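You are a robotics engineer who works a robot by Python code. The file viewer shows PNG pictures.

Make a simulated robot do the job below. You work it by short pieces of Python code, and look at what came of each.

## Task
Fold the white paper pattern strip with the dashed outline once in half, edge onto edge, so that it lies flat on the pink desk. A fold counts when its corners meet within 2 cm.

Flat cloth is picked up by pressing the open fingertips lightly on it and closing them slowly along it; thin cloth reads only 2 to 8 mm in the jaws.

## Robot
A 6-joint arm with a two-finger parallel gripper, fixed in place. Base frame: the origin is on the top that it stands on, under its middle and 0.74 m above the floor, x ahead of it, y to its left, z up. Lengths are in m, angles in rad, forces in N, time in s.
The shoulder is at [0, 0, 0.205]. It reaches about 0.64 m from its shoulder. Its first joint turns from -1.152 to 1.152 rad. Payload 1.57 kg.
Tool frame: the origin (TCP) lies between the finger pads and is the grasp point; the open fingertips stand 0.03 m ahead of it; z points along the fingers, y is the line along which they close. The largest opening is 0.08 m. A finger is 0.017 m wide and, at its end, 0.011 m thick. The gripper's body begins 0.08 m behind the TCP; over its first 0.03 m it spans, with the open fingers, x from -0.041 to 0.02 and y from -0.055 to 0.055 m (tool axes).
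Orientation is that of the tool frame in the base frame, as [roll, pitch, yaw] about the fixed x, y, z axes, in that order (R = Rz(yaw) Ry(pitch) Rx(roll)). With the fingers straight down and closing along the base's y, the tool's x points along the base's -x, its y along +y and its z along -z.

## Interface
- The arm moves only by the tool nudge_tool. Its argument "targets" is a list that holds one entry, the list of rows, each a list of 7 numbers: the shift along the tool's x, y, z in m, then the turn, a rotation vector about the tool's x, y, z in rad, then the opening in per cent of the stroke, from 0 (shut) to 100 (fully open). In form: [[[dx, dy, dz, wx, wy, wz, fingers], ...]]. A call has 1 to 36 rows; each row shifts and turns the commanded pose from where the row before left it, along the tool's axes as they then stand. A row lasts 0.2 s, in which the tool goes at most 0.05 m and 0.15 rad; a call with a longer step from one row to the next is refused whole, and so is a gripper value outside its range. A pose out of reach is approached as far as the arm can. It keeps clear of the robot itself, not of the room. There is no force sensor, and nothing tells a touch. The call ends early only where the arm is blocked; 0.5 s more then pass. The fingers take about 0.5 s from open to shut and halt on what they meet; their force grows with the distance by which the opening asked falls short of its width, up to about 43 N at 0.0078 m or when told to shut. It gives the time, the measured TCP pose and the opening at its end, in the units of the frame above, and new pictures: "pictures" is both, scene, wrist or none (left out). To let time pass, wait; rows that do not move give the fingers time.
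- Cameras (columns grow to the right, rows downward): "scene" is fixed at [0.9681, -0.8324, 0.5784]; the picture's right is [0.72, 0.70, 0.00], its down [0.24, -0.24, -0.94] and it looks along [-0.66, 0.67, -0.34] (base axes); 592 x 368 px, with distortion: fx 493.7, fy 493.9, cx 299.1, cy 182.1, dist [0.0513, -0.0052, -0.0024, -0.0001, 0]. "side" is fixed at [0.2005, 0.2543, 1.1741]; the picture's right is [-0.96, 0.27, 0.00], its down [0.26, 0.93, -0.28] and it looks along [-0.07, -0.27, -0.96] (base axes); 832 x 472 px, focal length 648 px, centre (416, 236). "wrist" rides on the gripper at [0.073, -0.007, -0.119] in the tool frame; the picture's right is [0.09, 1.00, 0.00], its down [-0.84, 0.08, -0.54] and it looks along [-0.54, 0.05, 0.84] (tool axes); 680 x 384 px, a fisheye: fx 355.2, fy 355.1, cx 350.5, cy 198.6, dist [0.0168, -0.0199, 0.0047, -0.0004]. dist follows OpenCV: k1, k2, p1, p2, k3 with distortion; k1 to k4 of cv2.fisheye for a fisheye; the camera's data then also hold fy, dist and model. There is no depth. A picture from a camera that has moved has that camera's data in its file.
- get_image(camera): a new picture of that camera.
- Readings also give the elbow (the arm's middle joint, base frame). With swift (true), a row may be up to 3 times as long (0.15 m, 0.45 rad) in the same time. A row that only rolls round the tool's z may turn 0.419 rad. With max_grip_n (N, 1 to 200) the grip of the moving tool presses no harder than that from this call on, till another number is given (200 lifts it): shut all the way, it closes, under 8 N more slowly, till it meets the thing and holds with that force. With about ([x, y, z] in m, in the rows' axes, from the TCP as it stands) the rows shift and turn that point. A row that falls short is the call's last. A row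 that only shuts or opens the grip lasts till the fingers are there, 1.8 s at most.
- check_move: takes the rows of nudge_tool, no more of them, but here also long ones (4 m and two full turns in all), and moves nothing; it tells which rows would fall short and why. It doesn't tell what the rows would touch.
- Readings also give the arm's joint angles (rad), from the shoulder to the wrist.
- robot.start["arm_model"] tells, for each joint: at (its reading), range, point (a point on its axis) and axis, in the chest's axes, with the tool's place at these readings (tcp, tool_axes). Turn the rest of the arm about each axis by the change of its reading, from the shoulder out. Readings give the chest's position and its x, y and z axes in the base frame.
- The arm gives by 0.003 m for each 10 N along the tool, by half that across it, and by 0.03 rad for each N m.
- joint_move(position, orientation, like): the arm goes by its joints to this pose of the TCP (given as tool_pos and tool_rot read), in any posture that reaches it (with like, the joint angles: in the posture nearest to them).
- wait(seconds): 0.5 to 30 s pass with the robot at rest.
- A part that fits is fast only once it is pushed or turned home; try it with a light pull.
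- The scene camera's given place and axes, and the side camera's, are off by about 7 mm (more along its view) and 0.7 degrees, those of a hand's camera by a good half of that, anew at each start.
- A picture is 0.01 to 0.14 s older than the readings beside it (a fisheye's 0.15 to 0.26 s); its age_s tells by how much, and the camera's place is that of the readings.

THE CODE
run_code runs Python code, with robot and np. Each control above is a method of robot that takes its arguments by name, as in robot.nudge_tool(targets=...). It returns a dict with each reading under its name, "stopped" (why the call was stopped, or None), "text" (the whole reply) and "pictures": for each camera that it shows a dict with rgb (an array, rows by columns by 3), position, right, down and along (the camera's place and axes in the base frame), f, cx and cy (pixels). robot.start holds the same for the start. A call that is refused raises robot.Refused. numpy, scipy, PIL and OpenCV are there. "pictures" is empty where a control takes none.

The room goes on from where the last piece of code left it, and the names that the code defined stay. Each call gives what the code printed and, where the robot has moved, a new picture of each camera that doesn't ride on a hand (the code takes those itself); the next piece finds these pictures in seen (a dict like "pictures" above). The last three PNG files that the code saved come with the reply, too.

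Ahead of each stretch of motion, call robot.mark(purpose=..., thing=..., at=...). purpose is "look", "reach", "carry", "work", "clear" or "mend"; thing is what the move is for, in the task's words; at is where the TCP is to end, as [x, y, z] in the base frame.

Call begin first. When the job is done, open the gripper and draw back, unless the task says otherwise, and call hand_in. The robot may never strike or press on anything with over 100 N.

Request:
begin()

```text
The code runs in /workdir/runs/start0.
time_s: 0.0
tool_pos: [0.2806, -0.0007, 0.1957]
tool_rot: [-3.141, 0.001, 3.14]
width: 0.0798
joint angles: [-0.147, 0.269, 0.0, 1.463, 0.0, 1.41, 0.147]
elbow: [0.0844, 0.0135, 0.4146]
chest position: [0.0002, -0.0004, 0.2055]
chest axes: [[1.0, -0.0002, 0.0], [0.0002, 1.0, 0.0], [0.0, 0.0, 1.0]]
at 0 s; pictures: scene, side
```

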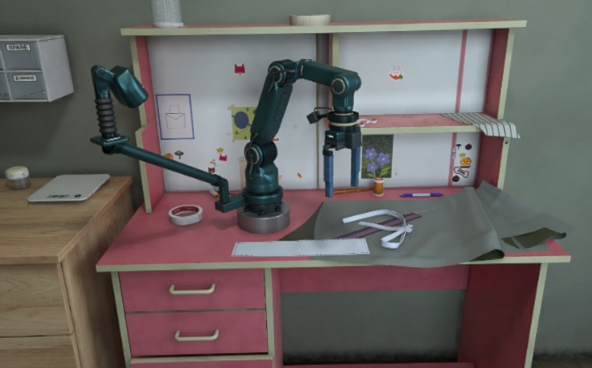

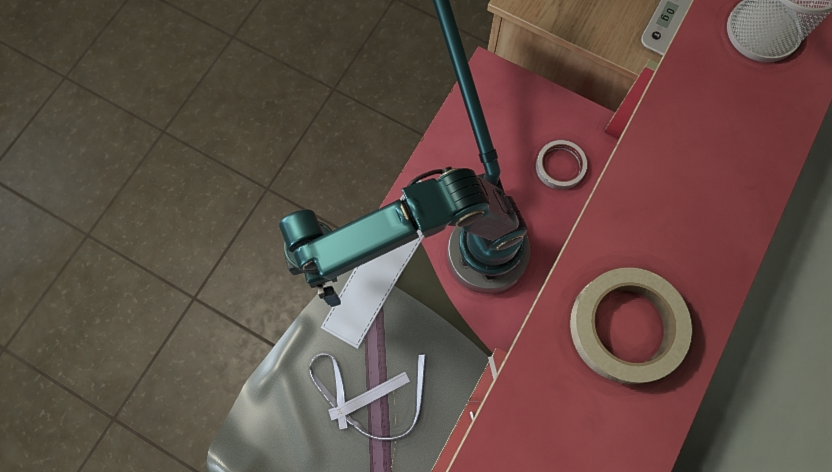

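```python
from PIL import Image
import cv2, json
print(robot.start.keys())
print(robot.start['arm_model'])
print(robot.start['text'])
P={}
for c in ['scene','side','wrist']:
    r=robot.get_image(camera=c)
    p=r['pictures'][c]; P[c]=p
    print(c,{k:v for k,v in p.items() if k!='rgb'})
Image.fromarray(P['scene']['rgb']).crop((200,160,580,300)).resize((1520,560),Image.BICUBIC).save('a.png')
Image.fromarray(P['side']['rgb']).crop((260,140,540,472)).resize((1120,1328),Image.BICUBIC).save('b.png')
Image.fromarray(P['wrist']['rgb']).resize((1360,768),Image.BICUBIC).save('c.png')
```

```text
dict_keys(['stopped', 'text', 'time_s', 'tool_pos', 'tool_rot', 'width', 'joint angles', 'elbow', 'chest position', 'chest axes', 'pictures', 'arm_model'])
{'at': [-0.14608, 0.26913, 0.0, 1.46189, 0.00052, 1.40953, 0.14626], 'range': [[-1.11701, 1.11701], [-1.46608, 2.05949], [0.0, 0.0], [0.03491, 2.56563], [-2.86234, 2.86234], [-2.00713, 2.00713], [-3.00197, 3.00197]], 'point': [[0.0, 0.0, -0.105], [0.0, 0.0, 0.0], [0.0179, 0.0026, 0.0656], [0.082, 0.0121, 0.2124], [0.1461, 0.0215, 0.2257], [0.2803, 0.0004, 0.2047], [0.2804, 0.0004, 0.1457]], 'axis': [[0.0, 0.0, -1.0], [-0.1456, 0.9893, 0.0], [0.0, 0.0, 0.0], [-0.1456, 0.9893, 0.0], [0.9767, 0.1437, -0.1596], [-0.1455, 0.9894, 0.0006], [0.0009, 0.0007, -1.0]], 'slides': [False, False, False, False, False, False, False], 'tcp': [0.2805, 0.0006, -0.0093], 'tool_axes': [[-1.0, 0.0002, -0.0009], [0.0002, 1.0, 0.0007], [0.0009, 0.0007, -1.0]]}
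time_s: 0.0
tool_pos: [0.2806, -0.0007, 0.1957]
tool_rot: [-3.141, 0.001, 3.14]
width: 0.0798
joint angles: [-0.147, 0.269, 0.0, 1.463, 0.0, 1.41, 0.147]
elbow: [0.0844, 0.0135, 0.4146]
chest position: [0.0002, -0.0004, 0.2055]
chest axes: [[1.0, -0.0002, 0.0], [0.0002, 1.0, 0.0], [0.0, 0.0, 1.0]]
scene {'position': array([ 0.9681, -0.8324,  0.5784]), 'right': array([0.7156, 0.6986, 0.    ]), 'down': array([ 0.2372, -0.243 , -0.9406]), 'along': array([-0.6571,  0.673 , -0.3396]), 'f': 493.7, 'cx': 299.1, 'cy': 182.1, 'fy': 493.9, 'dist': array([ 0.0513, -0.0052, -0.0024, -0.0001,  0.    ]), 'model': 'radial', 'age_s': 0.047}
side {'position': array([0.2005, 0.2543, 1.1741]), 'right': array([-0.964,  0.266,  0.   ]), 'down': array([ 0.2557,  0.9266, -0.2756]), 'along': array([-0.0733, -0.2656, -0.9613]), 'f': 648.4, 'cx': 416.0, 'cy': 236.0, 'age_s': 0.018}
wrist {'position': array([ 0.208 , -0.0059,  0.3158]), 'right': array([-0.0926,  0.9957,  0.001 ]), 'down': array([0.8364, 0.0772, 0.5426]), 'along': array([ 0.5402,  0.0512, -0.8399]), 'f': 355.2, 'cx': 350.5, 'cy': 198.6, 'fy': 355.1, 'dist': array([ 0.0168, -0.0199,  0.0047, -0.0004]), 'model': 'fisheye', 'age_s': 0.178}
at 0 s; pictures: a.png, b.png, c.png
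```

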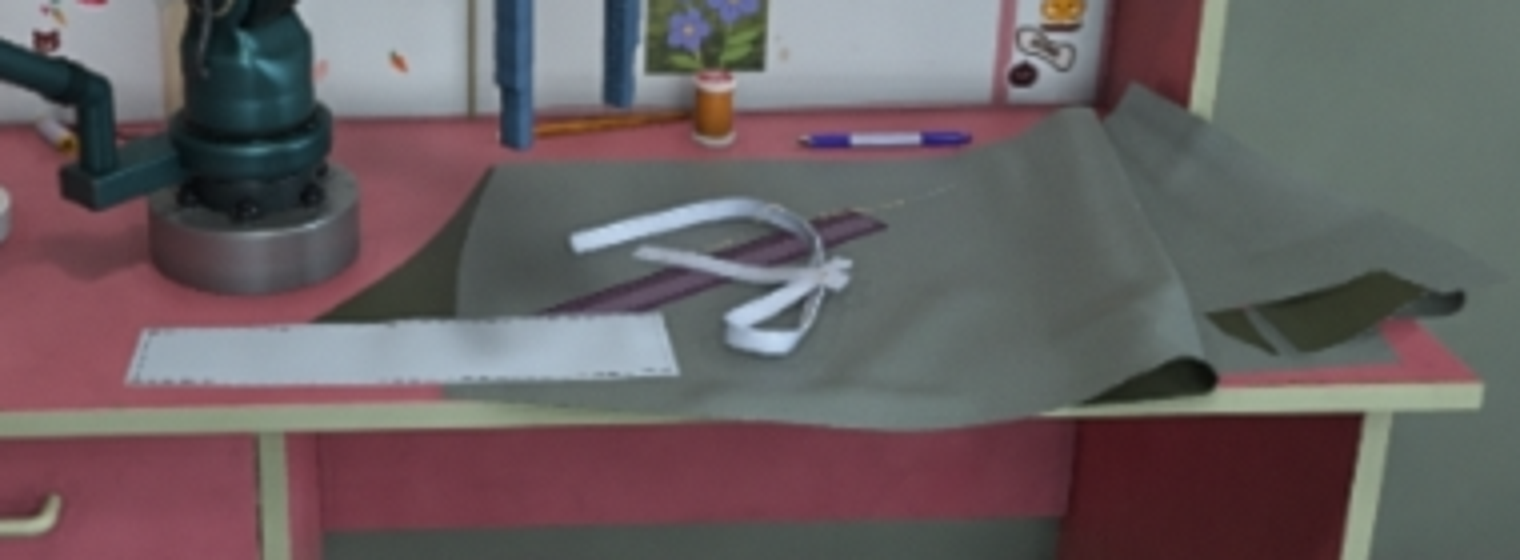

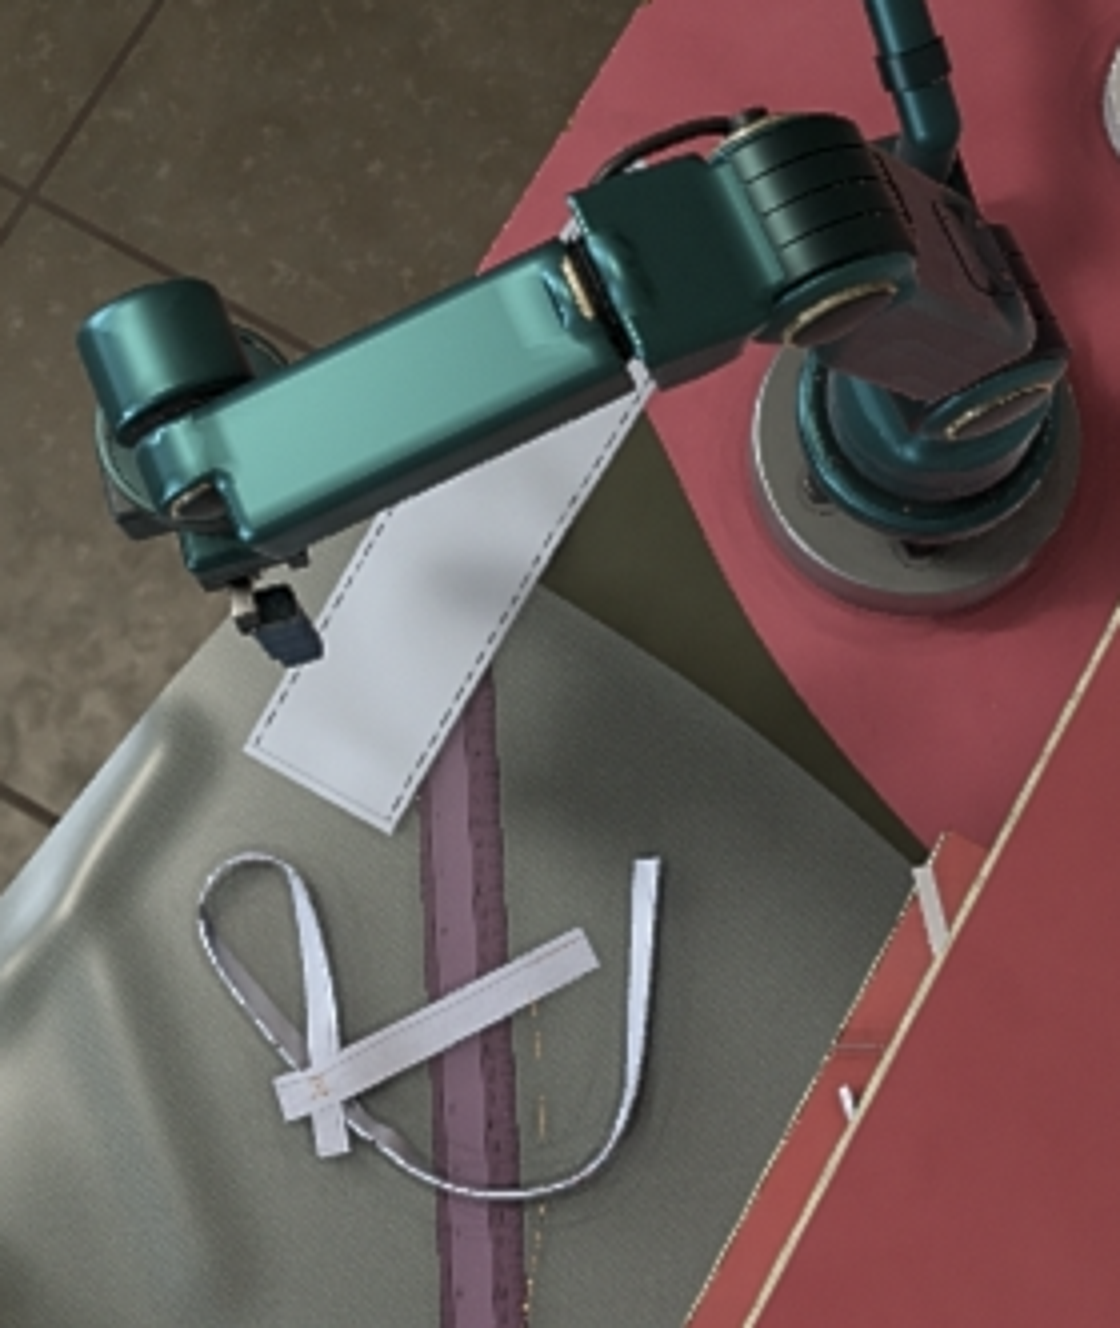

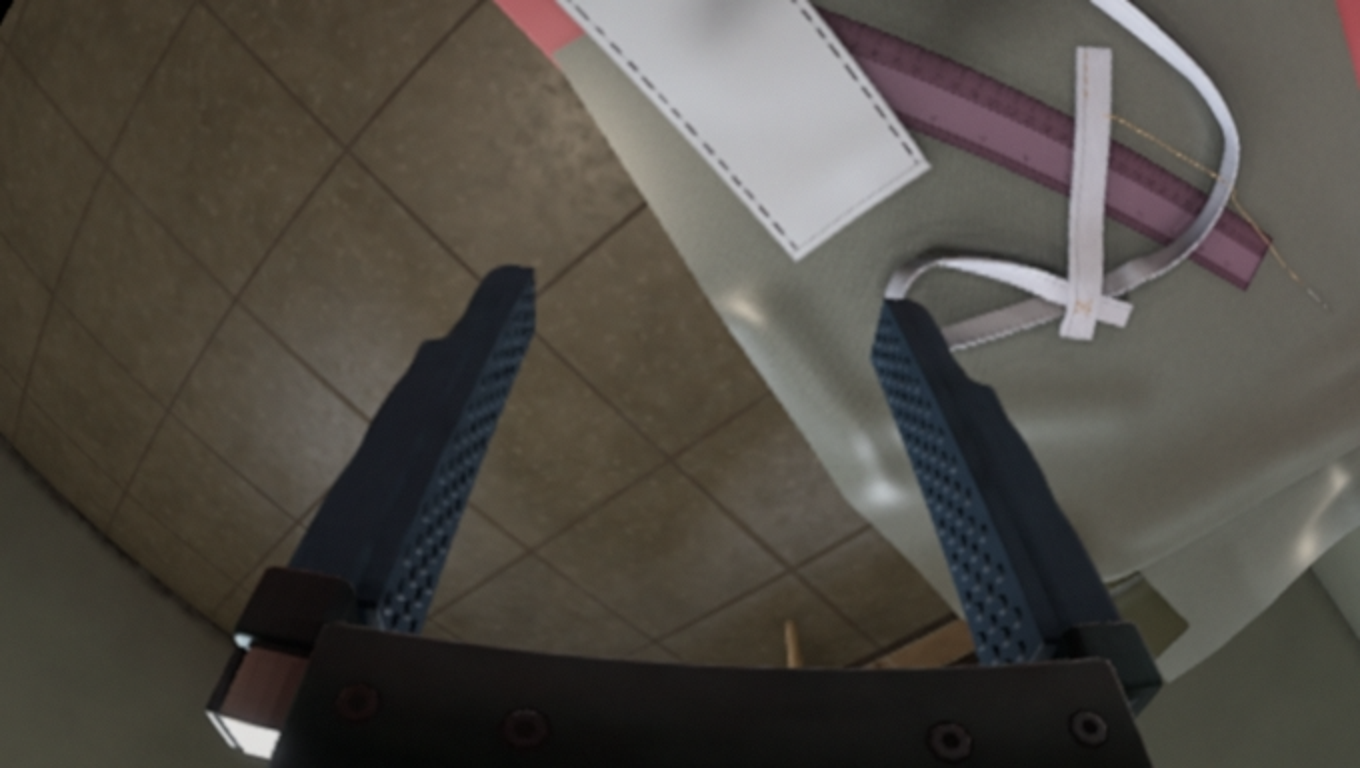

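```python
from scipy.spatial.transform import Rotation as Rot
def proj(p,X):
    X=np.atleast_2d(np.array(X,float))
    d=X-p['position']
    x=d@p['right'];y=d@p['down'];z=d@p['along']
    f=p['f'];fy=p.get('fy',f)
    m=p.get('model')
    if m=='fisheye':
        r=np.hypot(x,y);th=np.arctan2(r,z);k=p['dist']
        td=th*(1+k[0]*th**2+k[1]*th**4+k[2]*th**6+k[3]*th**8)
        s=td/np.maximum(r,1e-9);a=x*s;b=y*s
    else:
        a=x/z;b=y/z
        if m=='radial':
            k1,k2,p1,p2,k3=p['dist'];r2=a*a+b*b
            g=1+k1*r2+k2*r2**2+k3*r2**3
            a,b=a*g+2*p1*a*b+p2*(r2+2*a*a), b*g+p1*(r2+2*b*b)+2*p2*a*b
    return np.stack([f*a+p['cx'],fy*b+p['cy']],1)
def ray(p,uv):
    f=p['f'];fy=p.get('fy',f);m=p.get('model')
    K=np.array([[f,0,p['cx']],[0,fy,p['cy']],[0,0,1.]])
    pt=np.array(uv,float).reshape(1,1,2)
    if m=='fisheye': a,b=cv2.fisheye.undistortPoints(pt,K,np.array(p['dist'],float)).ravel()
    elif m=='radial': a,b=cv2.undistortPoints(pt,K,np.array(p['dist'],float)).ravel()
    else: a,b=(uv[0]-p['cx'])/f,(uv[1]-p['cy'])/f
    d=a*p['right']+b*p['down']+p['along']
    return d/np.linalg.norm(d)
def onz(p,uv,z=0):
    d=ray(p,uv);t=(z-p['position'][2])/d[2]
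    return p['position']+t*d
def tri(obs):
    A=np.zeros((3,3));b=np.zeros(3)
    for p,uv in obs:
        d=ray(p,uv);M=np.eye(3)-np.outer(d,d);A+=M;b+=M@p['position']
    X=np.linalg.solve(A,b)
    return X,[float(np.linalg.norm(np.cross(X-p['position'],ray(p,uv)))) for p,uv in obs]
def ortho(p,z=0,xr=(-0.05,0.45),yr=(-0.3,0.3),res=0.0005):
    # image: up = +x , left = +y
    xs=np.arange(xr[1],xr[0],-res);ys=np.arange(yr[1],yr[0],-res)
    XX,YY=np.meshgrid(xs,ys,indexing='ij')
    X=np.stack([XX.ravel(),YY.ravel(),np.full(XX.size,z)],1)
    uv=proj(p,X).astype(np.float32)
    im=cv2.remap(p['rgb'],uv[:,0].reshape(XX.shape),uv[:,1].reshape(XX.shape),cv2.INTER_CUBIC)
    im=np.ascontiguousarray(im)
    for x in np.arange(np.ceil(xr[0]/0.05)*0.05,xr[1],0.05):
        r=int((xr[1]-x)/res);im[min(r,im.shape[0]-1),::6]=(255,255,0);cv2.putText(im,'%.2f'%x,(2,r-2),0,0.45,(255,255,0),1)
    for y in np.arange(np.ceil(yr[0]/0.05)*0.05,yr[1],0.05):
        c=int((yr[1]-y)/res);im[::6,min(c,im.shape[1]-1)]=(255,255,0);cv2.putText(im,'%.2f'%y,(c+2,14),0,0.45,(255,255,0),1)
    return im
for c,n in zip(['scene','side','wrist'],'abc'):
    Image.fromarray(ortho(P[c],0.002)).save(n+'.png')
sc=lambda u,v:(200+(u+.5)/4-.5,160+(v+.5)/4-.5)
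sd=lambda u,v:(260+(u+.5)/4-.5,140+(v+.5)/4-.5)
wr=lambda u,v:((u+.5)/2-.5,(v+.5)/2-.5)
for uv in [(125,384),(143,328),(662,313),(680,375)]: print(onz(P['scene'],sc(*uv),0.002))
print(tri([(P['scene'],sc(680,375)),(P['side'],sd(244,749)),(P['wrist'],wr(797,261))]))
print(tri([(P['scene'],sc(662,313)),(P['side'],sd(390,834)),(P['wrist'],wr(931,167))]))
```

```text
[ 0.10195545 -0.18275542  0.002     ]
[ 0.05078363 -0.12779975  0.002     ]
[0.27671055 0.12300759 0.002     ]
[0.33643772 0.06221927 0.002     ]
(array([0.32983647, 0.05354937, 0.00261901]), [0.010439070411363736, 0.008205607484337827, 0.002656209281205153])
(array([0.27479255, 0.10827417, 0.00598097]), [0.010258399491880245, 0.007698689794600295, 0.0030457177306012066])
at 0 s; pictures: a.png, b.png, c.png
```

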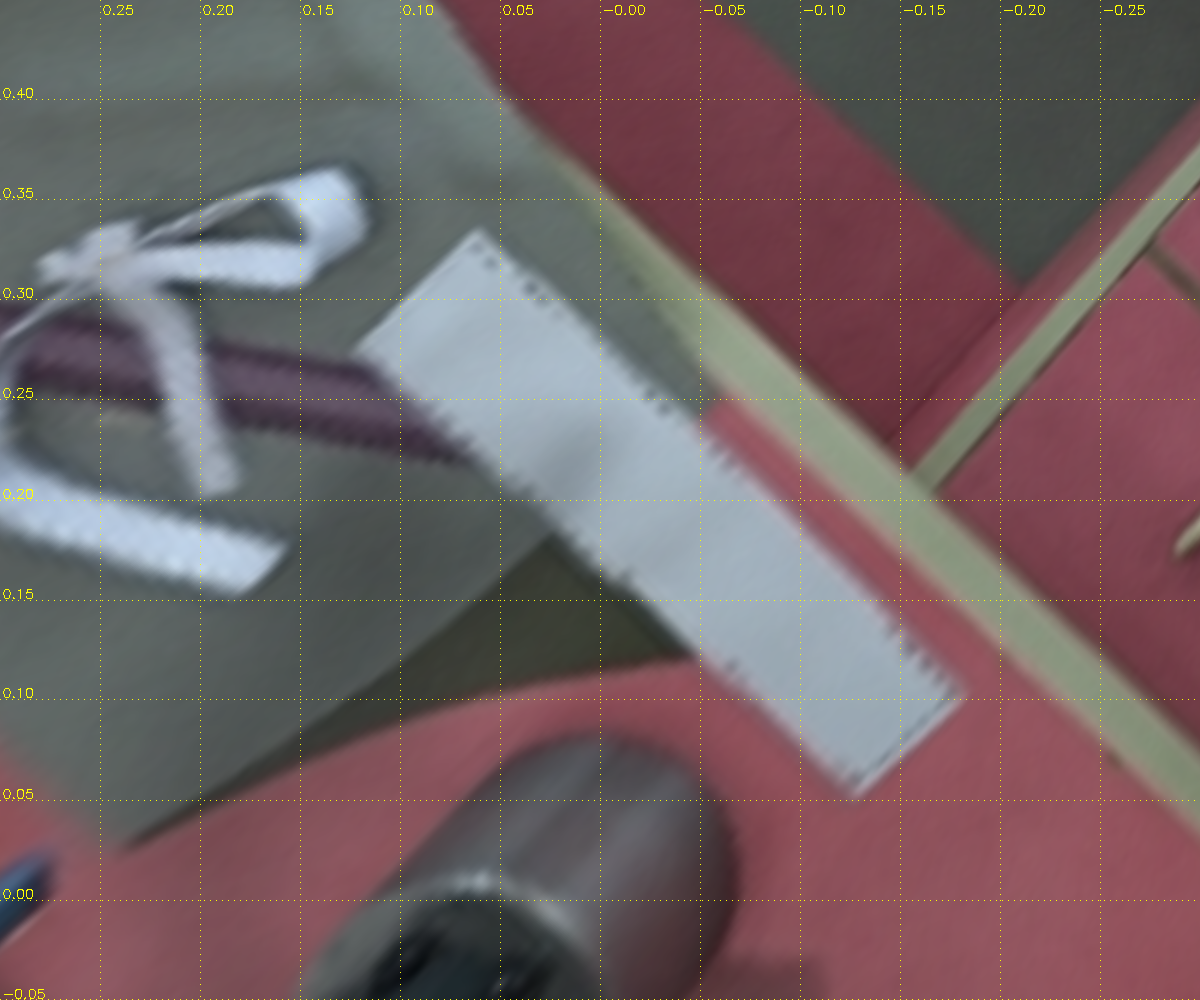

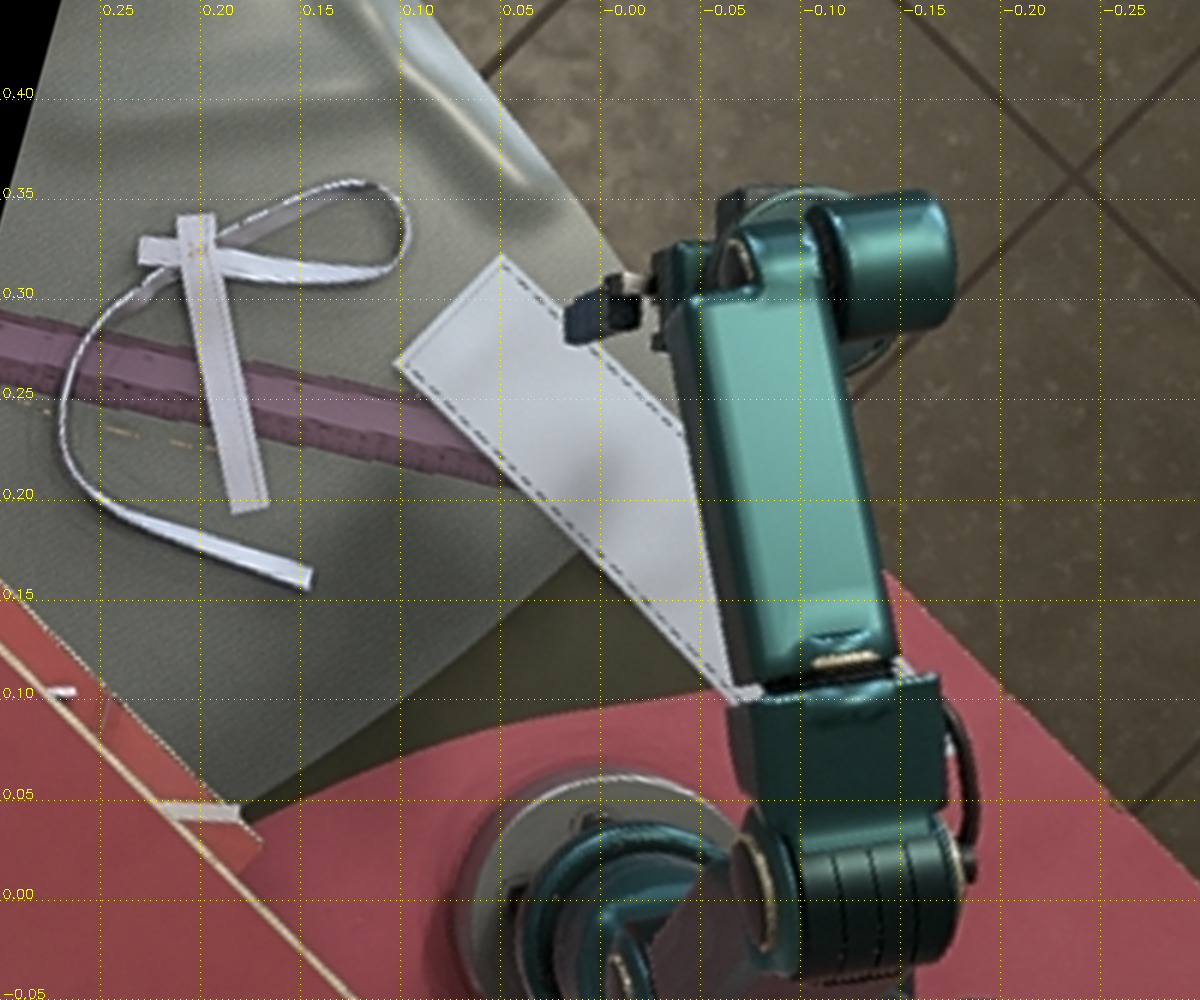

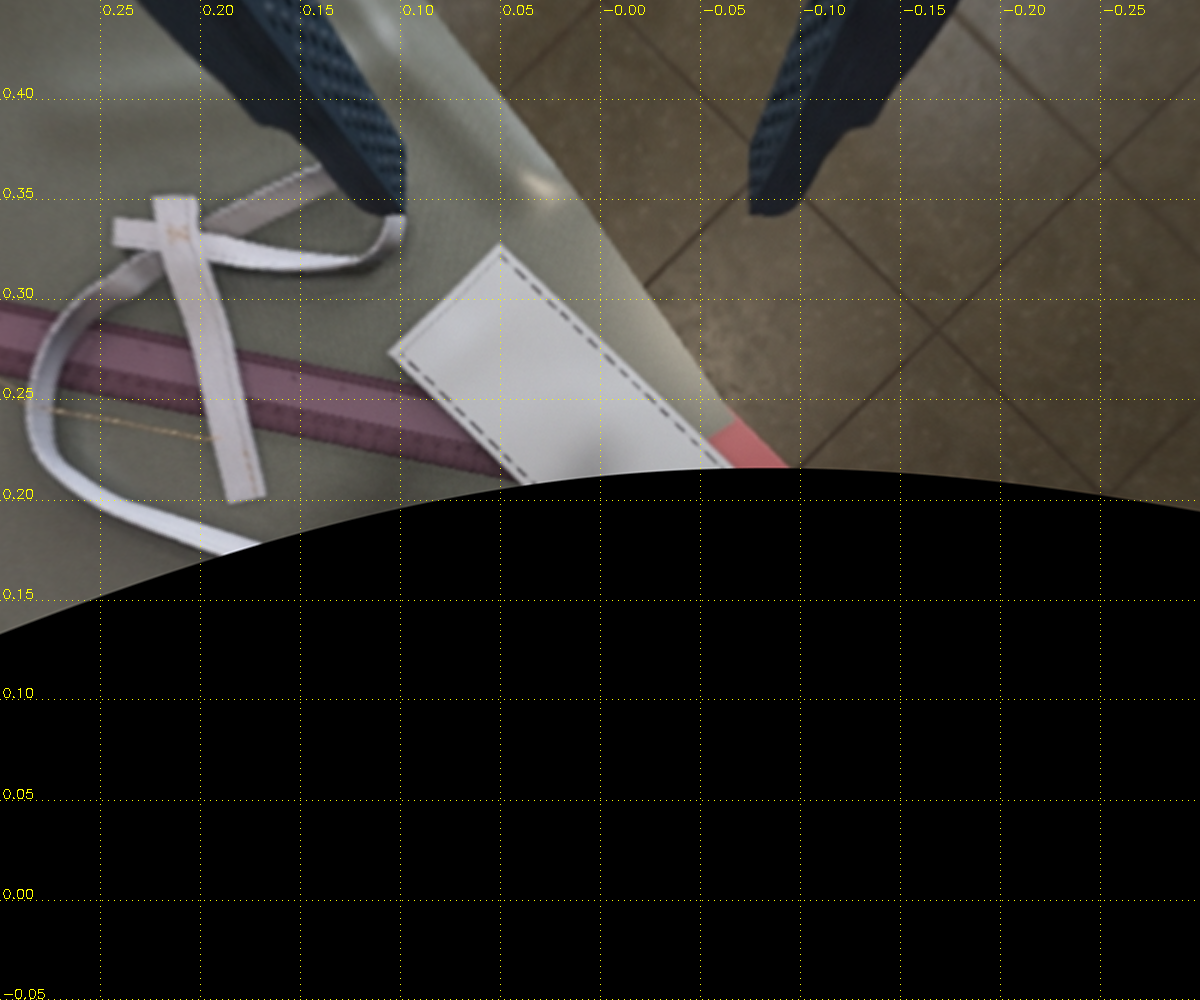

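```python
def Rof(r): return Rot.from_euler('xyz',r['tool_rot']).as_matrix()
st=robot.start
R0=Rof(st);p0=np.array(st['tool_pos'])
im=cv2.resize(P['wrist']['rgb'],None,fx=4,fy=4,interpolation=cv2.INTER_CUBIC)
im=np.clip((im/255.)**0.6*255,0,255).astype(np.uint8)
for sy in(-1,1):
  for x in(-.0085,.0085):
    for y in(.0399,.0509):
      uv=proj(P['wrist'],p0+R0@np.array([x,sy*y,.03]))[0];print(sy,x,y,uv)
      cv2.circle(im,tuple(int(v) for v in (uv+.5)*4-.5),3,(255,0,0),-1)
Image.fromarray(im[400:900,850:2000]).save('a.png')
def Rdown(psi,tilt=0):
    # tool y along heading psi; tilt>0: fingers point toward +heading
    u=np.array([np.cos(psi),np.sin(psi),0]);k=np.array([0,0,1.])
    z=-k*np.cos(tilt)+u*np.sin(tilt);y=u*np.cos(tilt)+k*np.sin(tilt)
    return np.stack([np.cross(y,z),y,z],1)
def rows_from(p,R,wps):
    rows=[]
    for q,Q,g in wps:
        rows.append([*map(float,R.T@(np.array(q)-p)),*map(float,Rot.from_matrix(R.T@Q).as_rotvec()),float(g)])
        p,R=np.array(q),Q
    return rows
psi=np.radians(46.3)
for tilt in (0,10,15,20,30):
    Q=Rdown(psi,np.radians(tilt))
    tip=np.array([0.09,-0.148,0.012])
    wps=[([0.28,0.057,0.035],Rdown(psi),40),([0.19,-0.04,0.17],Rdown(psi),0),(tip-0.03*Q[:,2],Q,0)]
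    r=robot.check_move(targets=[rows_from(p0,R0,wps)])
    print(tilt,r['text'])
```

```text
-1 -0.0085 0.0399 [263.20203081 164.91253379]
-1 -0.0085 0.0509 [241.45221913 163.41998591]
-1 0.0085 0.0399 [262.44877612 132.46793087]
-1 0.0085 0.0509 [239.71117671 131.20688663]
1 -0.0085 0.0399 [426.03813358 178.17543818]
1 -0.0085 0.0509 [447.05274415 180.15447377]
1 0.0085 0.0399 [432.99760951 146.98069391]
1 0.0085 0.0509 [454.84436244 149.48374631]
0 every row is in reach
10 every row is in reach
15 would fall short: row 3 (row 3: joint 1 at its end (1 is at the shoulder); short by 0.006 m and 0.0 rad; no clear posture reaches the last pose from here; it does with the tool turned by [-0.192, 0.175, 0.0] rad about the base axes)
20 would fall short: row 3 (row 3: joint 1 at its end (1 is at the shoulder); short by 0.024 m and 0.035 rad; no clear posture reaches the last pose from here; it does with the tool turned by [-0.192, 0.175, 0.0] rad about the base axes)
30 would fall short: row 3 (row 3: joint 1 at its end (1 is at the shoulder); short by 0.053 m and 0.14 rad; no clear posture reaches the last pose from here; it does with the tool turned by [-0.384, 0.367, 0.0] rad about the base axes)
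at 0 s; pictures: scene, side, a.png
```

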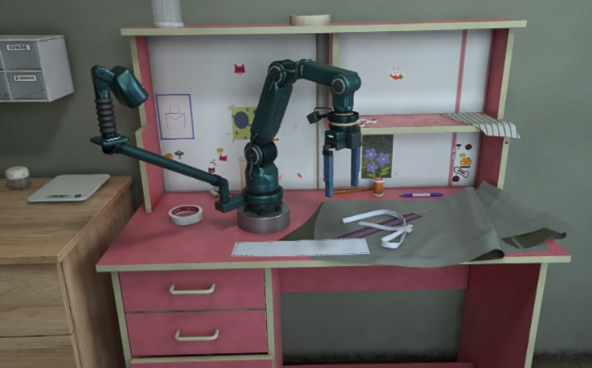

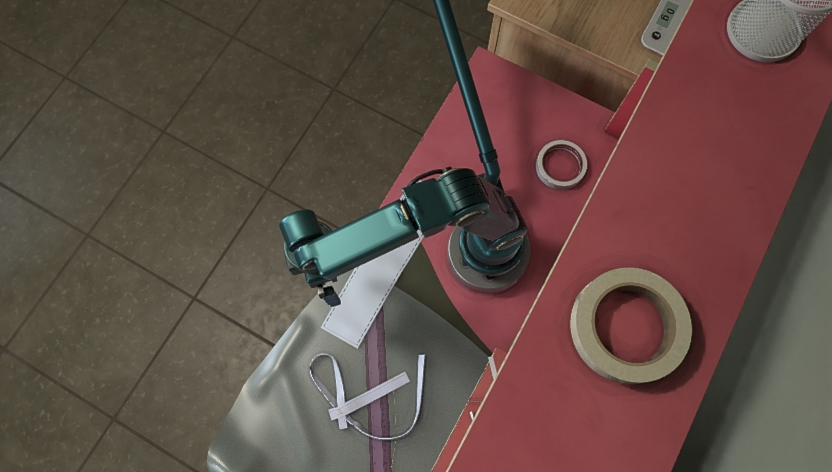

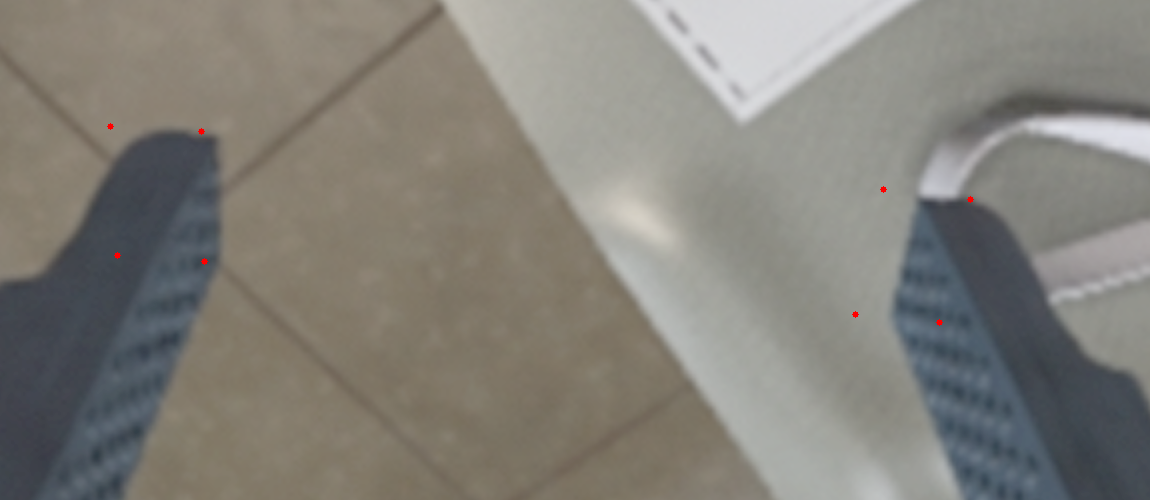

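```python
from scipy.spatial.transform import Slerp
cmd={'p':p0.copy(),'R':R0.copy(),'g':100.}
LOG=[]
def ease(t): return 0.5-0.5*np.cos(np.pi*t)
def line(q,Q,g,n,e=ease):
    p,R,g0=cmd['p'],cmd['R'],cmd['g'];rv=Rot.from_matrix(R.T@Q).as_rotvec()
    return [(p+(np.array(q)-p)*e(t),R@Rot.from_rotvec(rv*e(t)).as_matrix(),g0+(g-g0)*e(t)) for t in np.arange(1,n+1)/n]
def go(wps,**k):
    rows=rows_from(cmd['p'],cmd['R'],wps)
    r=robot.nudge_tool(targets=[rows],**k)
    cmd['p'],cmd['R'],cmd['g']=np.array(wps[-1][0]),wps[-1][1],wps[-1][2]
    print('stopped',r['stopped'],'t',r['time_s'],'pos',r['tool_pos'],'cmd',cmd['p'].round(4),'rot',r['tool_rot'],'err',Rot.from_matrix(cmd['R'].T@Rof(r)).as_rotvec().round(3),'w',r['width'],'j',r['joint angles'])
    LOG.append(r)
    return r
def snap():
    return {c:robot.get_image(camera=c)['pictures'][c] for c in ['scene','side','wrist']}
def crop(p,box,s,name=None,gam=1):
    a=np.clip((p['rgb']/255.)**gam*255,0,255).astype(np.uint8)
    im=Image.fromarray(a).crop(box).resize(((box[2]-box[0])*s,(box[3]-box[1])*s),Image.BICUBIC)
    if name: im.save(name)
    return im
hov=[0.279,0.0555,0.068]
robot.mark(purpose='reach',thing='far end of the white paper pattern strip',at=[0.279,0.0555,0.034])
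r1=go(line(hov,Rdown(psi),45,9))
P1=snap()
crop(P1['wrist'],(0,0,680,384),2,'a.png')
crop(P1['scene'],(200,160,460,290),5,'b.png')
Image.fromarray(ortho(P1['wrist'],0.004)).save('c.png')
```

```text
stopped None t 2.6 pos [0.2809, 0.0562, 0.0678] cmd [0.279  0.0555 0.068 ] rot [3.14, 0.0, 2.381] err [-0.002  0.    -0.002] w 0.036 j [-0.34, 0.478, 0.0, 1.838, -0.002, 0.826, 1.101]
at 3 s; pictures: scene, side, a.png, b.png, c.png
```

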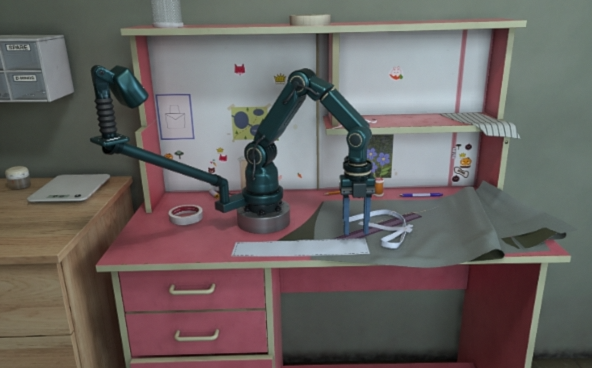

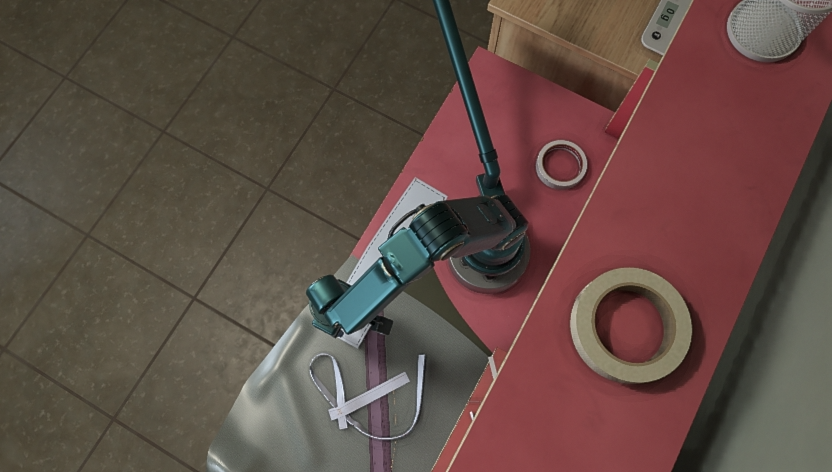

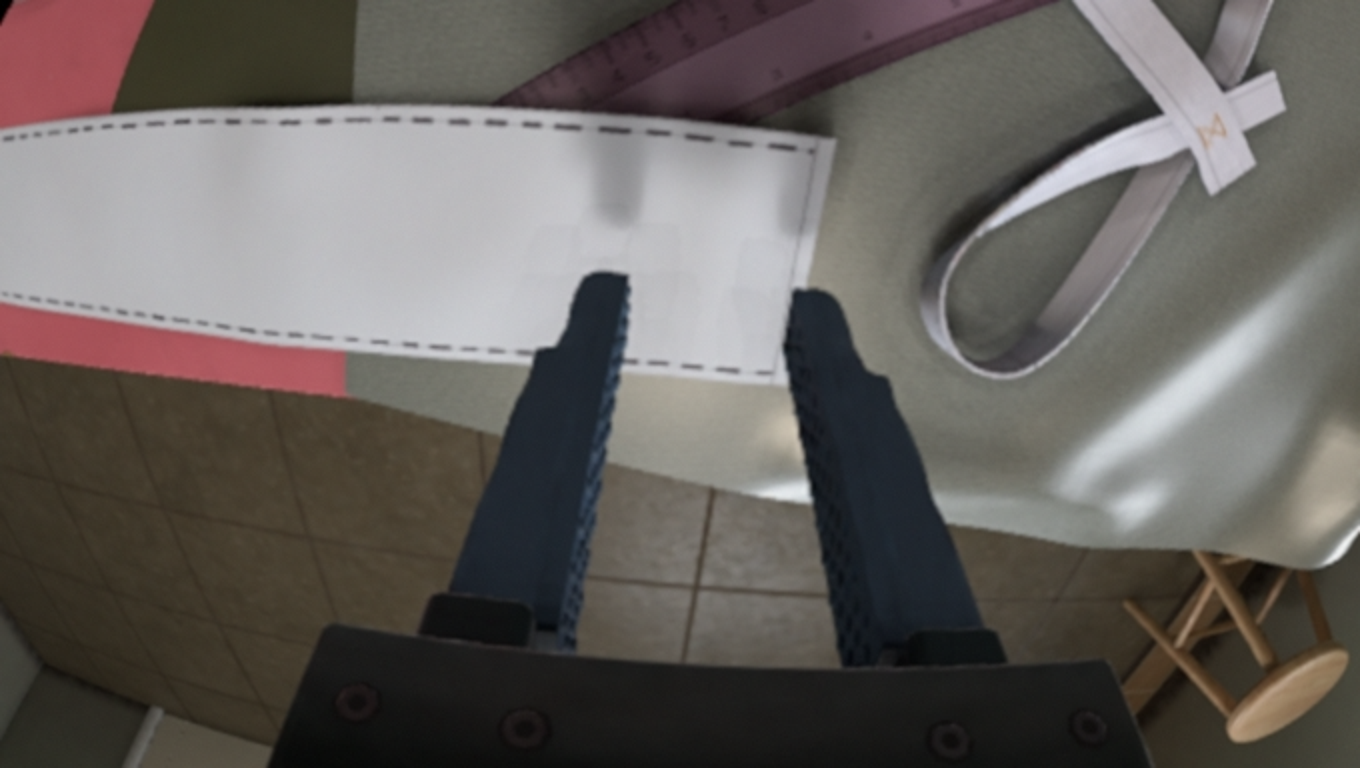

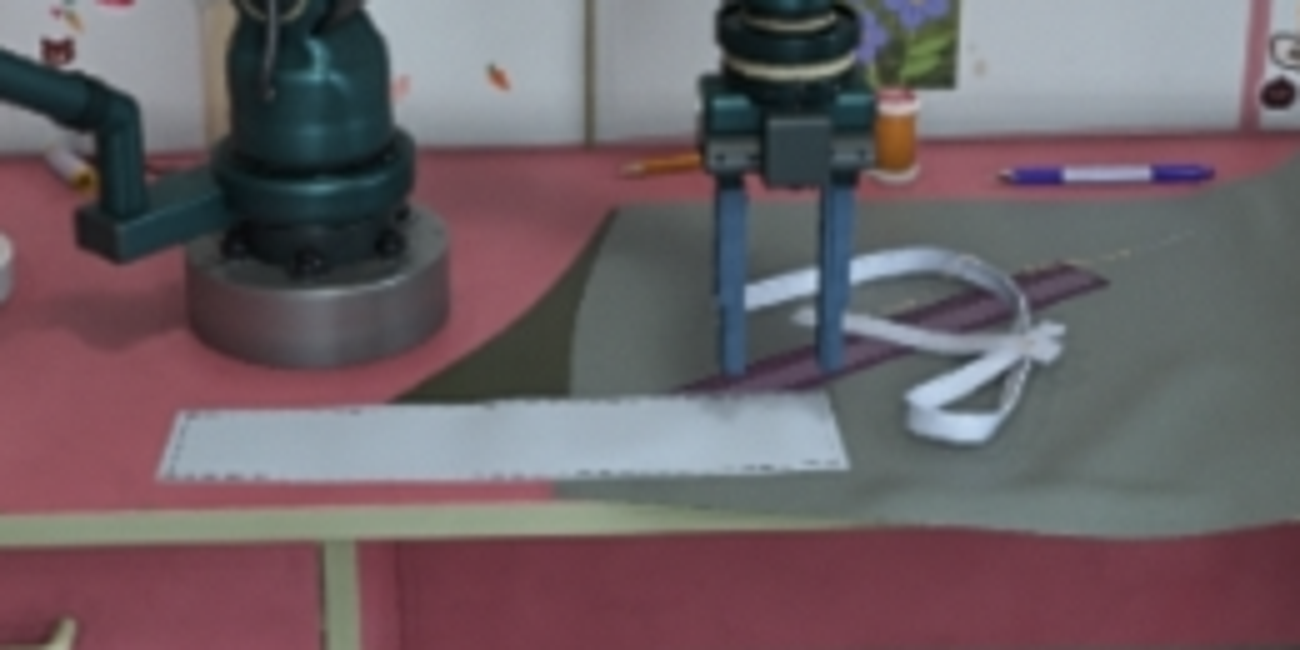

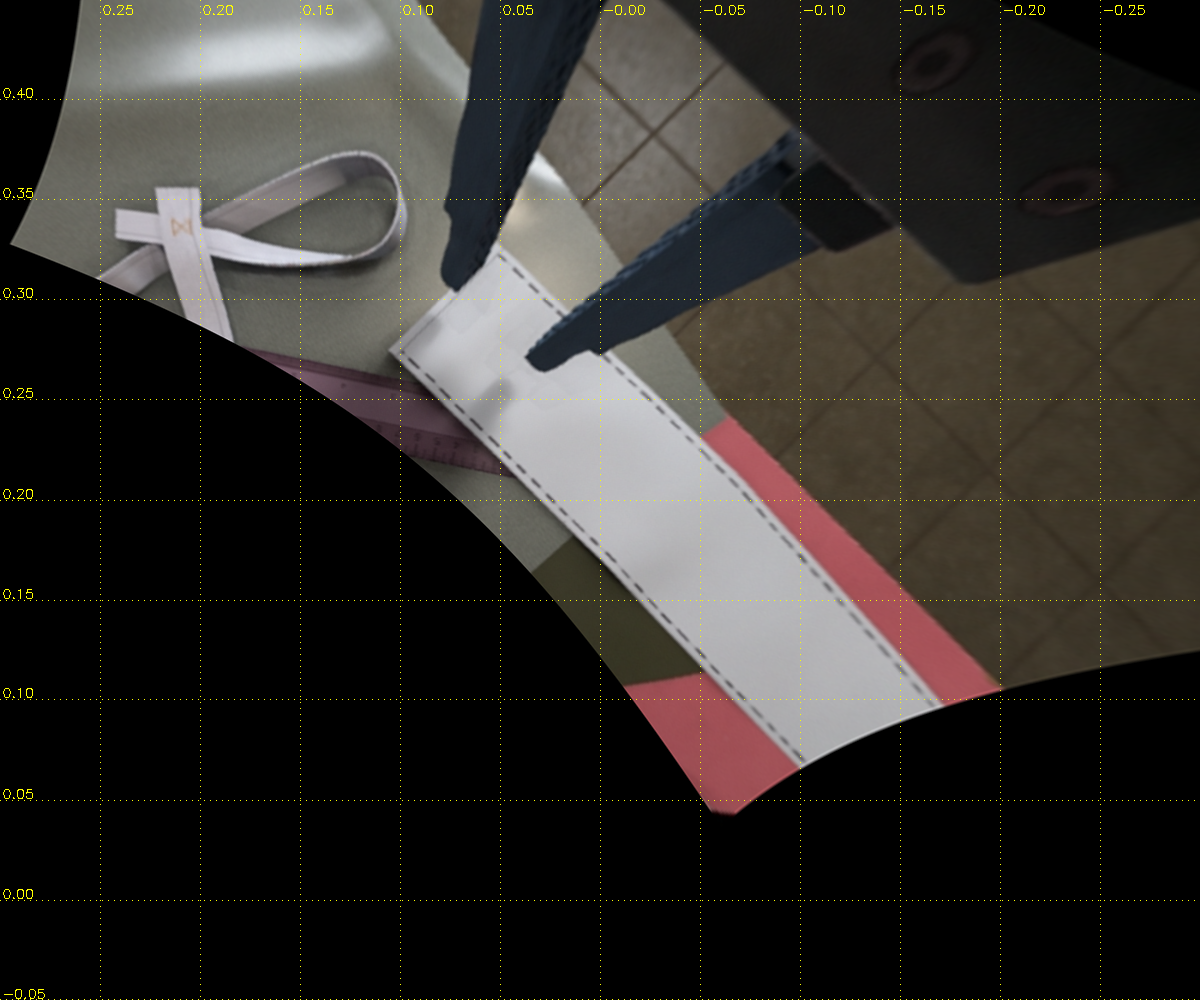

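```python
crop(P1['side'],(380,160,480,240),10,'a.png')
crop(P1['scene'],(330,215,390,262),16,'b.png',0.8)
crop(P1['wrist'],(270,50,450,210),6,'c.png',0.7)
```

```text
at 3 s; pictures: a.png, b.png, c.png
```

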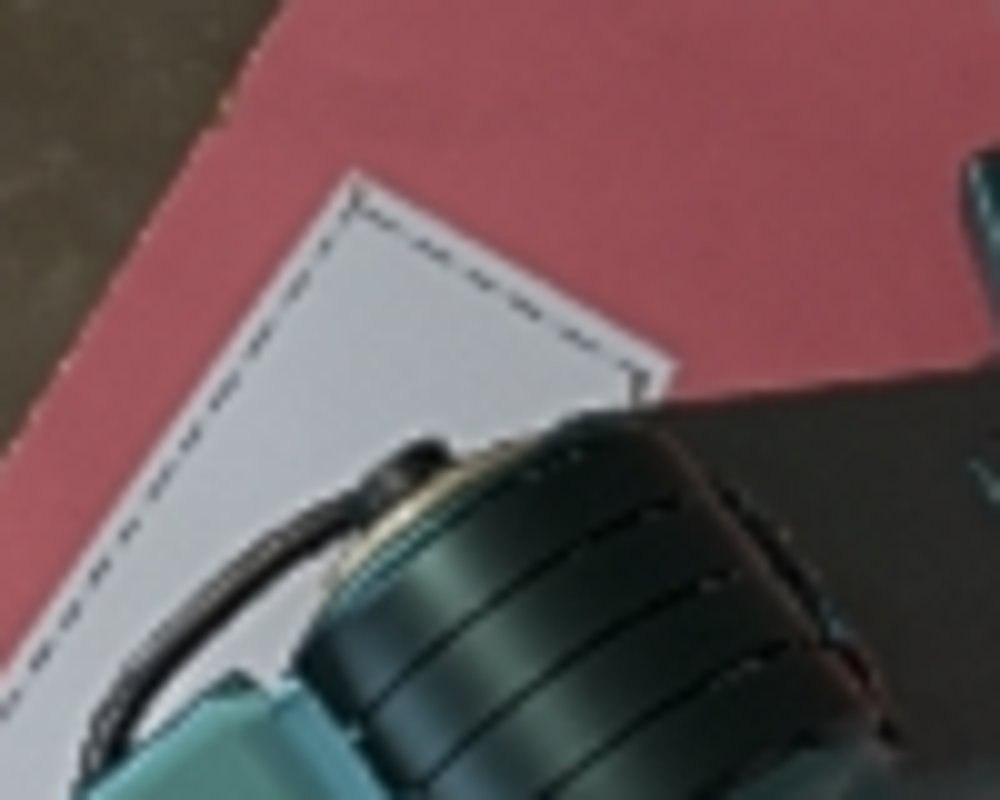

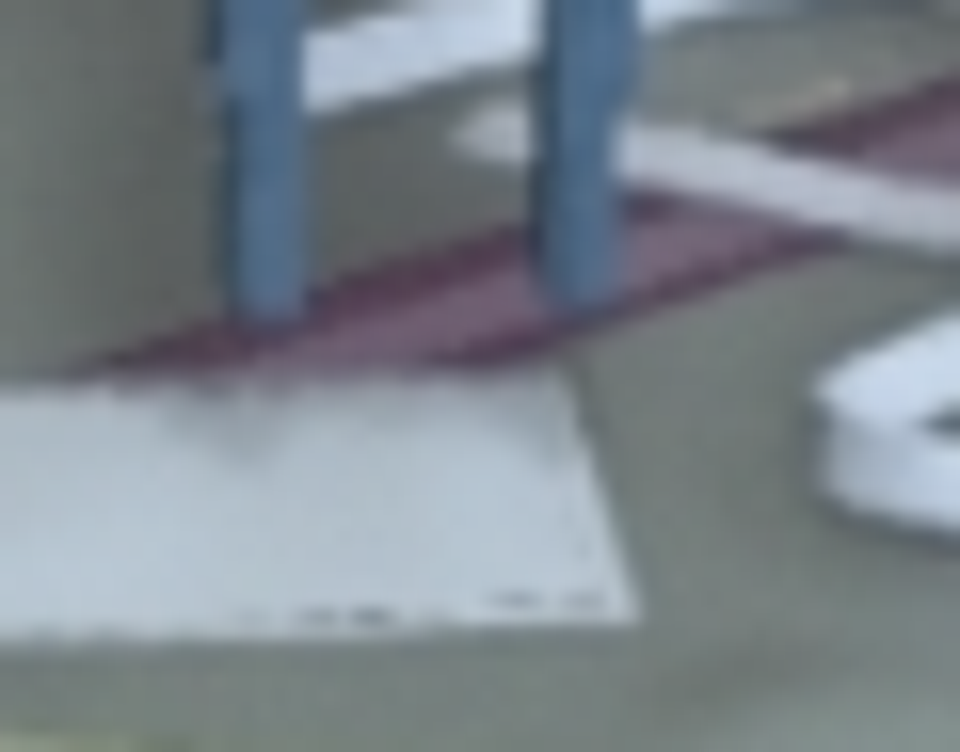

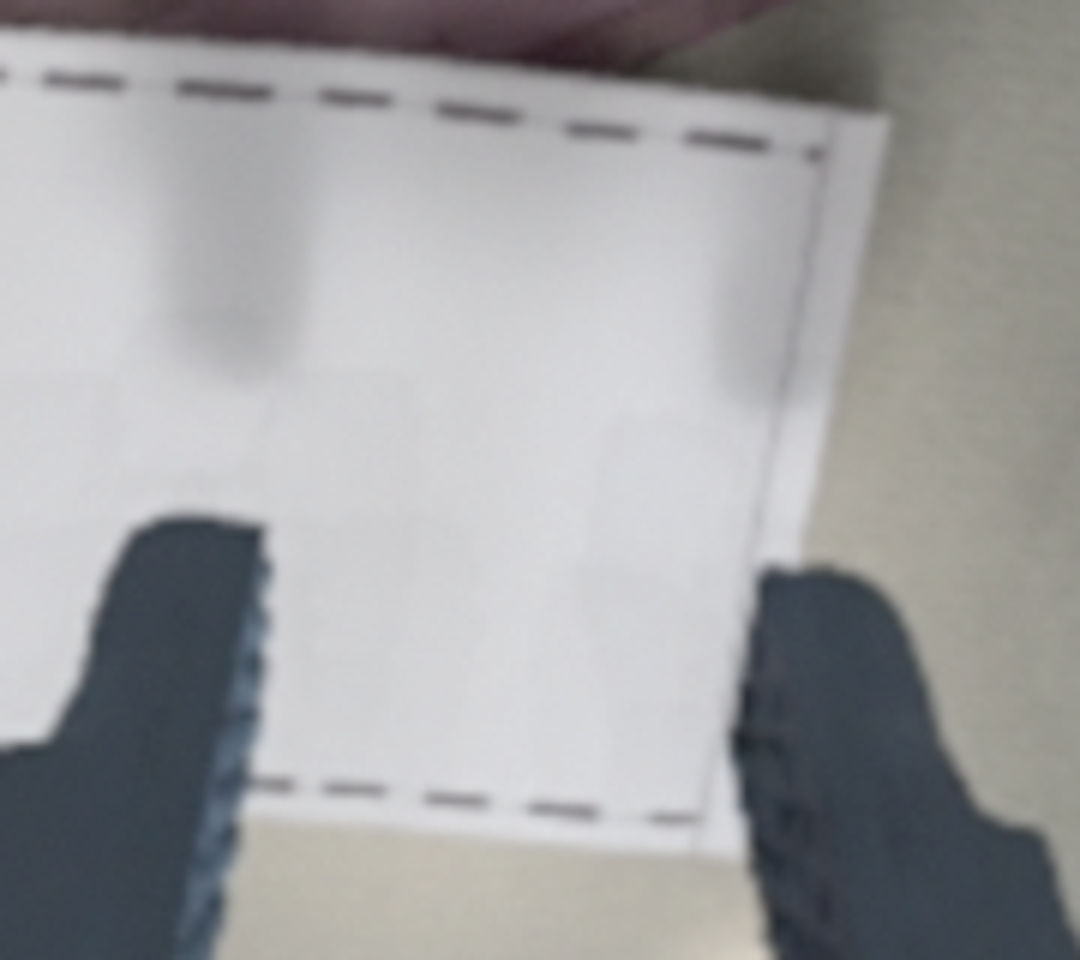

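```python
from scipy.optimize import least_squares
def px(box,s): return lambda u,v:(box[0]+(u+.5)/s-.5,box[1]+(v+.5)/s-.5)
s1=px((380,160),10);c1=px((330,215),16);w1=px((270,50),6);w0=lambda u,v:((u+850+.5)/4-.5,(v+400+.5)/4-.5)
def adj(p,d):
    B=np.stack([p['right'],p['down'],p['along']],1)
    q=dict(p);q['position']=p['position']+B@d[:3]
    B2=B@Rot.from_rotvec(d[3:]).as_matrix()
    q['right'],q['down'],q['along']=B2.T
    return q
R1=Rof(r1);p1=np.array(r1['tool_pos'])
V={'sc':(P['scene'],0),'sd':(P['side'],1),'w0':(P['wrist'],2),'w1':(P1['wrist'],2)}
F={'Bo':{'sc':c1(642,624),'sd':sd(244,749),'w0':w0(742,125),'w1':w1(753,861)},
   'Bi':{'sc':c1(565,362),'sd':sd(390,834),'w0':wr(931,167),'w1':w1(892,114)},
   'Ao':{'sc':sc(125,384),'sd':s1(352,168)},
   'Ai':{'sc':sc(143,328),'sd':s1(682,362)},
   'X':{'sd':sd(318,1086),'w0':wr(1084,307),'w1':wr(1213,132)},
   'r1':{'sd':sd(274,1078),'w0':wr(1060,334),'w1':wr(1211,195)},
   'r2':{'sd':sd(285,1121),'w0':wr(1091,339),'w1':wr(1256,164)},
   'r3':{'sd':sd(320,1157),'w0':wr(1124,327),'w1':wr(1286,109)},
   'r4':{'sd':sd(350,1152),'w0':wr(1133,305),'w1':wr(1276,71)},
   'fc':{'sc':sc(441,398),'w0':wr(553,57),'w1':wr(346,394)},
}
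K=[('w0',p0+R0@[.0085,-.0399,.03],w0(218,137),1.5),('w0',p0+R0@[.0085,.0399,.03],w0(919,198),1.5),
   ('w0',p0+R0@[-.0085,-.0399,.03],w0(219,264),2),('w0',p0+R0@[-.0085,.0399,.03],w0(892,315),2),
   ('w1',p1+R1@[.0085,-.018,.03],w1(267,526),1.5),('w1',p1+R1@[.0085,.018,.03],w1(760,570),1.5),
   ('sc',p1+R1@[-.0085,-.0235,.03],c1(272,325),.5),('sc',p1+R1@[-.0085,.0235,.03],c1(585,315),.5),
   ('sc',p0+R0@[-.0085,-.0455,.03],sc(517,149),.7),('sc',p0+R0@[-.0085,.0455,.03],sc(621,107),.7)]
names=list(F)
def resid(x):
    D=x[:18].reshape(3,6);X=x[18:].reshape(-1,3);out=[]
    C={k:adj(p,D[i]) for k,(p,i) in V.items()}
    for n,Xi in zip(names,X):
        for k,uv in F[n].items(): out+=list((proj(C[k],Xi)[0]-uv)/(0.8 if k[0]=='w' else 0.5))
    for k,Xi,uv,s in K: out+=list((proj(C[k],Xi)[0]-uv)/s)
    out+=list(D[0]/[.005,.005,.01,.008,.008,.008])+list(D[1]/[.005,.005,.01,.008,.008,.008])+list(D[2]/[.003,.003,.005,.005,.005,.005])
    out+=[(X[2,2]-.001)/.001,(X[3,2]-.001)/.001,(X[9,2]-.001)/.0015]
    return np.array(out)
X0=np.array([tri([(V[k][0],uv) for k,uv in F[n].items()])[0] for n in names])
sol=least_squares(resid,np.r_[np.zeros(18),X0.ravel()])
D=sol.x[:18].reshape(3,6);XX=dict(zip(names,sol.x[18:].reshape(-1,3)))
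cov=np.linalg.inv(sol.jac.T@sol.jac);sg=np.sqrt(np.diag(cov))[18:].reshape(-1,3)
print(D.round(4));print(sol.fun.round(1))
for n,s in zip(names,sg):print(n,XX[n].round(4),s.round(4))
A=(XX['Ao']+XX['Ai'])/2;B=(XX['Bo']+XX['Bi'])/2
print(A,B,np.linalg.norm(B-A),np.degrees(np.arctan2(*(B-A)[1::-1])),np.linalg.norm(XX['Ao']-XX['Ai']),np.linalg.norm(XX['Bo']-XX['Bi']))
```

```text
[[ 0.0027  0.0004  0.0088 -0.0011 -0.0086  0.018 ]
 [-0.0017  0.0004  0.0039 -0.0015 -0.0044 -0.0001]
 [-0.0031 -0.0008  0.0027 -0.0014  0.0039  0.0027]]
[-0.4  0.1 -0.7  0.9  0.7  0.1 -0.8  0.1 -0.6  0.9  1.  -0.3  0.6 -0.5
  0.5  0.8 -0.1 -0.  -0.   0.1  0.2  0.1  0.1 -0.1  0.2 -0.1 -0.6  0.2
  0.3 -0.2  0.2 -0.2 -0.2  0.8 -0.1 -0.3  0.4  0.1 -0.1  0.3 -0.1  0.1
 -0.4 -0.1  0.1 -0.2  0.1 -0.1 -0.7 -0.3 -0.   0.3  0.  -0.6 -0.1  0.2
  0.8 -1.2  0.2  1.2 -0.4 -0.8 -1.7 -1.2 -0.1  0.1 -1.6  0.3  1.7  0.4
 -0.2  0.  -0.5 -0.6 -1.5 -0.6  2.6  0.1  1.7 -0.1  0.5  0.1  0.9 -0.1
 -1.1  2.2 -0.3  0.1  0.4 -0.2 -0.6 -0.  -1.  -0.3  0.5 -0.3  0.8  0.5
  0.   0.  -0.9]
Bo [0.3304 0.0496 0.0004] [0.0007 0.0005 0.0011]
Bi [0.274  0.1039 0.0046] [0.0006 0.0005 0.0014]
Ao [ 0.0893 -0.1853  0.001 ] [0.002  0.0019 0.0009]
Ai [ 0.0388 -0.1306  0.001 ] [0.002  0.0019 0.0009]
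X [0.33   0.2013 0.0127] [0.0011 0.0011 0.002 ]
r1 [0.3476 0.1929 0.0127] [0.0012 0.001  0.0019]
r2 [0.3467 0.2119 0.0146] [0.0012 0.0011 0.0019]
r3 [0.3363 0.2299 0.0154] [0.0012 0.0012 0.0019]
r4 [0.3237 0.2311 0.0148] [0.0011 0.0012 0.002 ]
fc [ 0.2421 -0.0675 -0.0003] [0.0007 0.0008 0.0009]
[ 0.0640397  -0.15796017  0.00101773] [0.3021981  0.07674707 0.00250498] 0.3343787124942139 44.58184096397353 0.07443111316901206 0.07841097930055908
at 3 s; pictures: none, as the robot has not moved
```

```python
def cal(S): return {'scene':adj(S['scene'],D[0]),'side':adj(S['side'],D[1]),'wrist':adj(S['wrist'],D[2])}
psi=np.radians(45.5)
r2=go(line([0.2812,0.0560,0.0315],Rdown(psi),45,6))
P2=snap()
crop(P2['wrist'],(190,40,510,240),4,'a.png',0.7)
crop(P2['scene'],(310,215,400,270),12,'b.png',0.8)
print(robot.get_image(camera='wrist')['text'])
```

```text
stopped None t 4.3 pos [0.2799, 0.0572, 0.0335] cmd [0.2812 0.056  0.0315] rot [3.141, 0.002, 2.365] err [-0.001 -0.002 -0.   ] w 0.036 j [-0.344, 0.576, 0.0, 1.885, -0.003, 0.679, 1.122]
taken
at 4 s; pictures: scene, side, a.png, b.png
```

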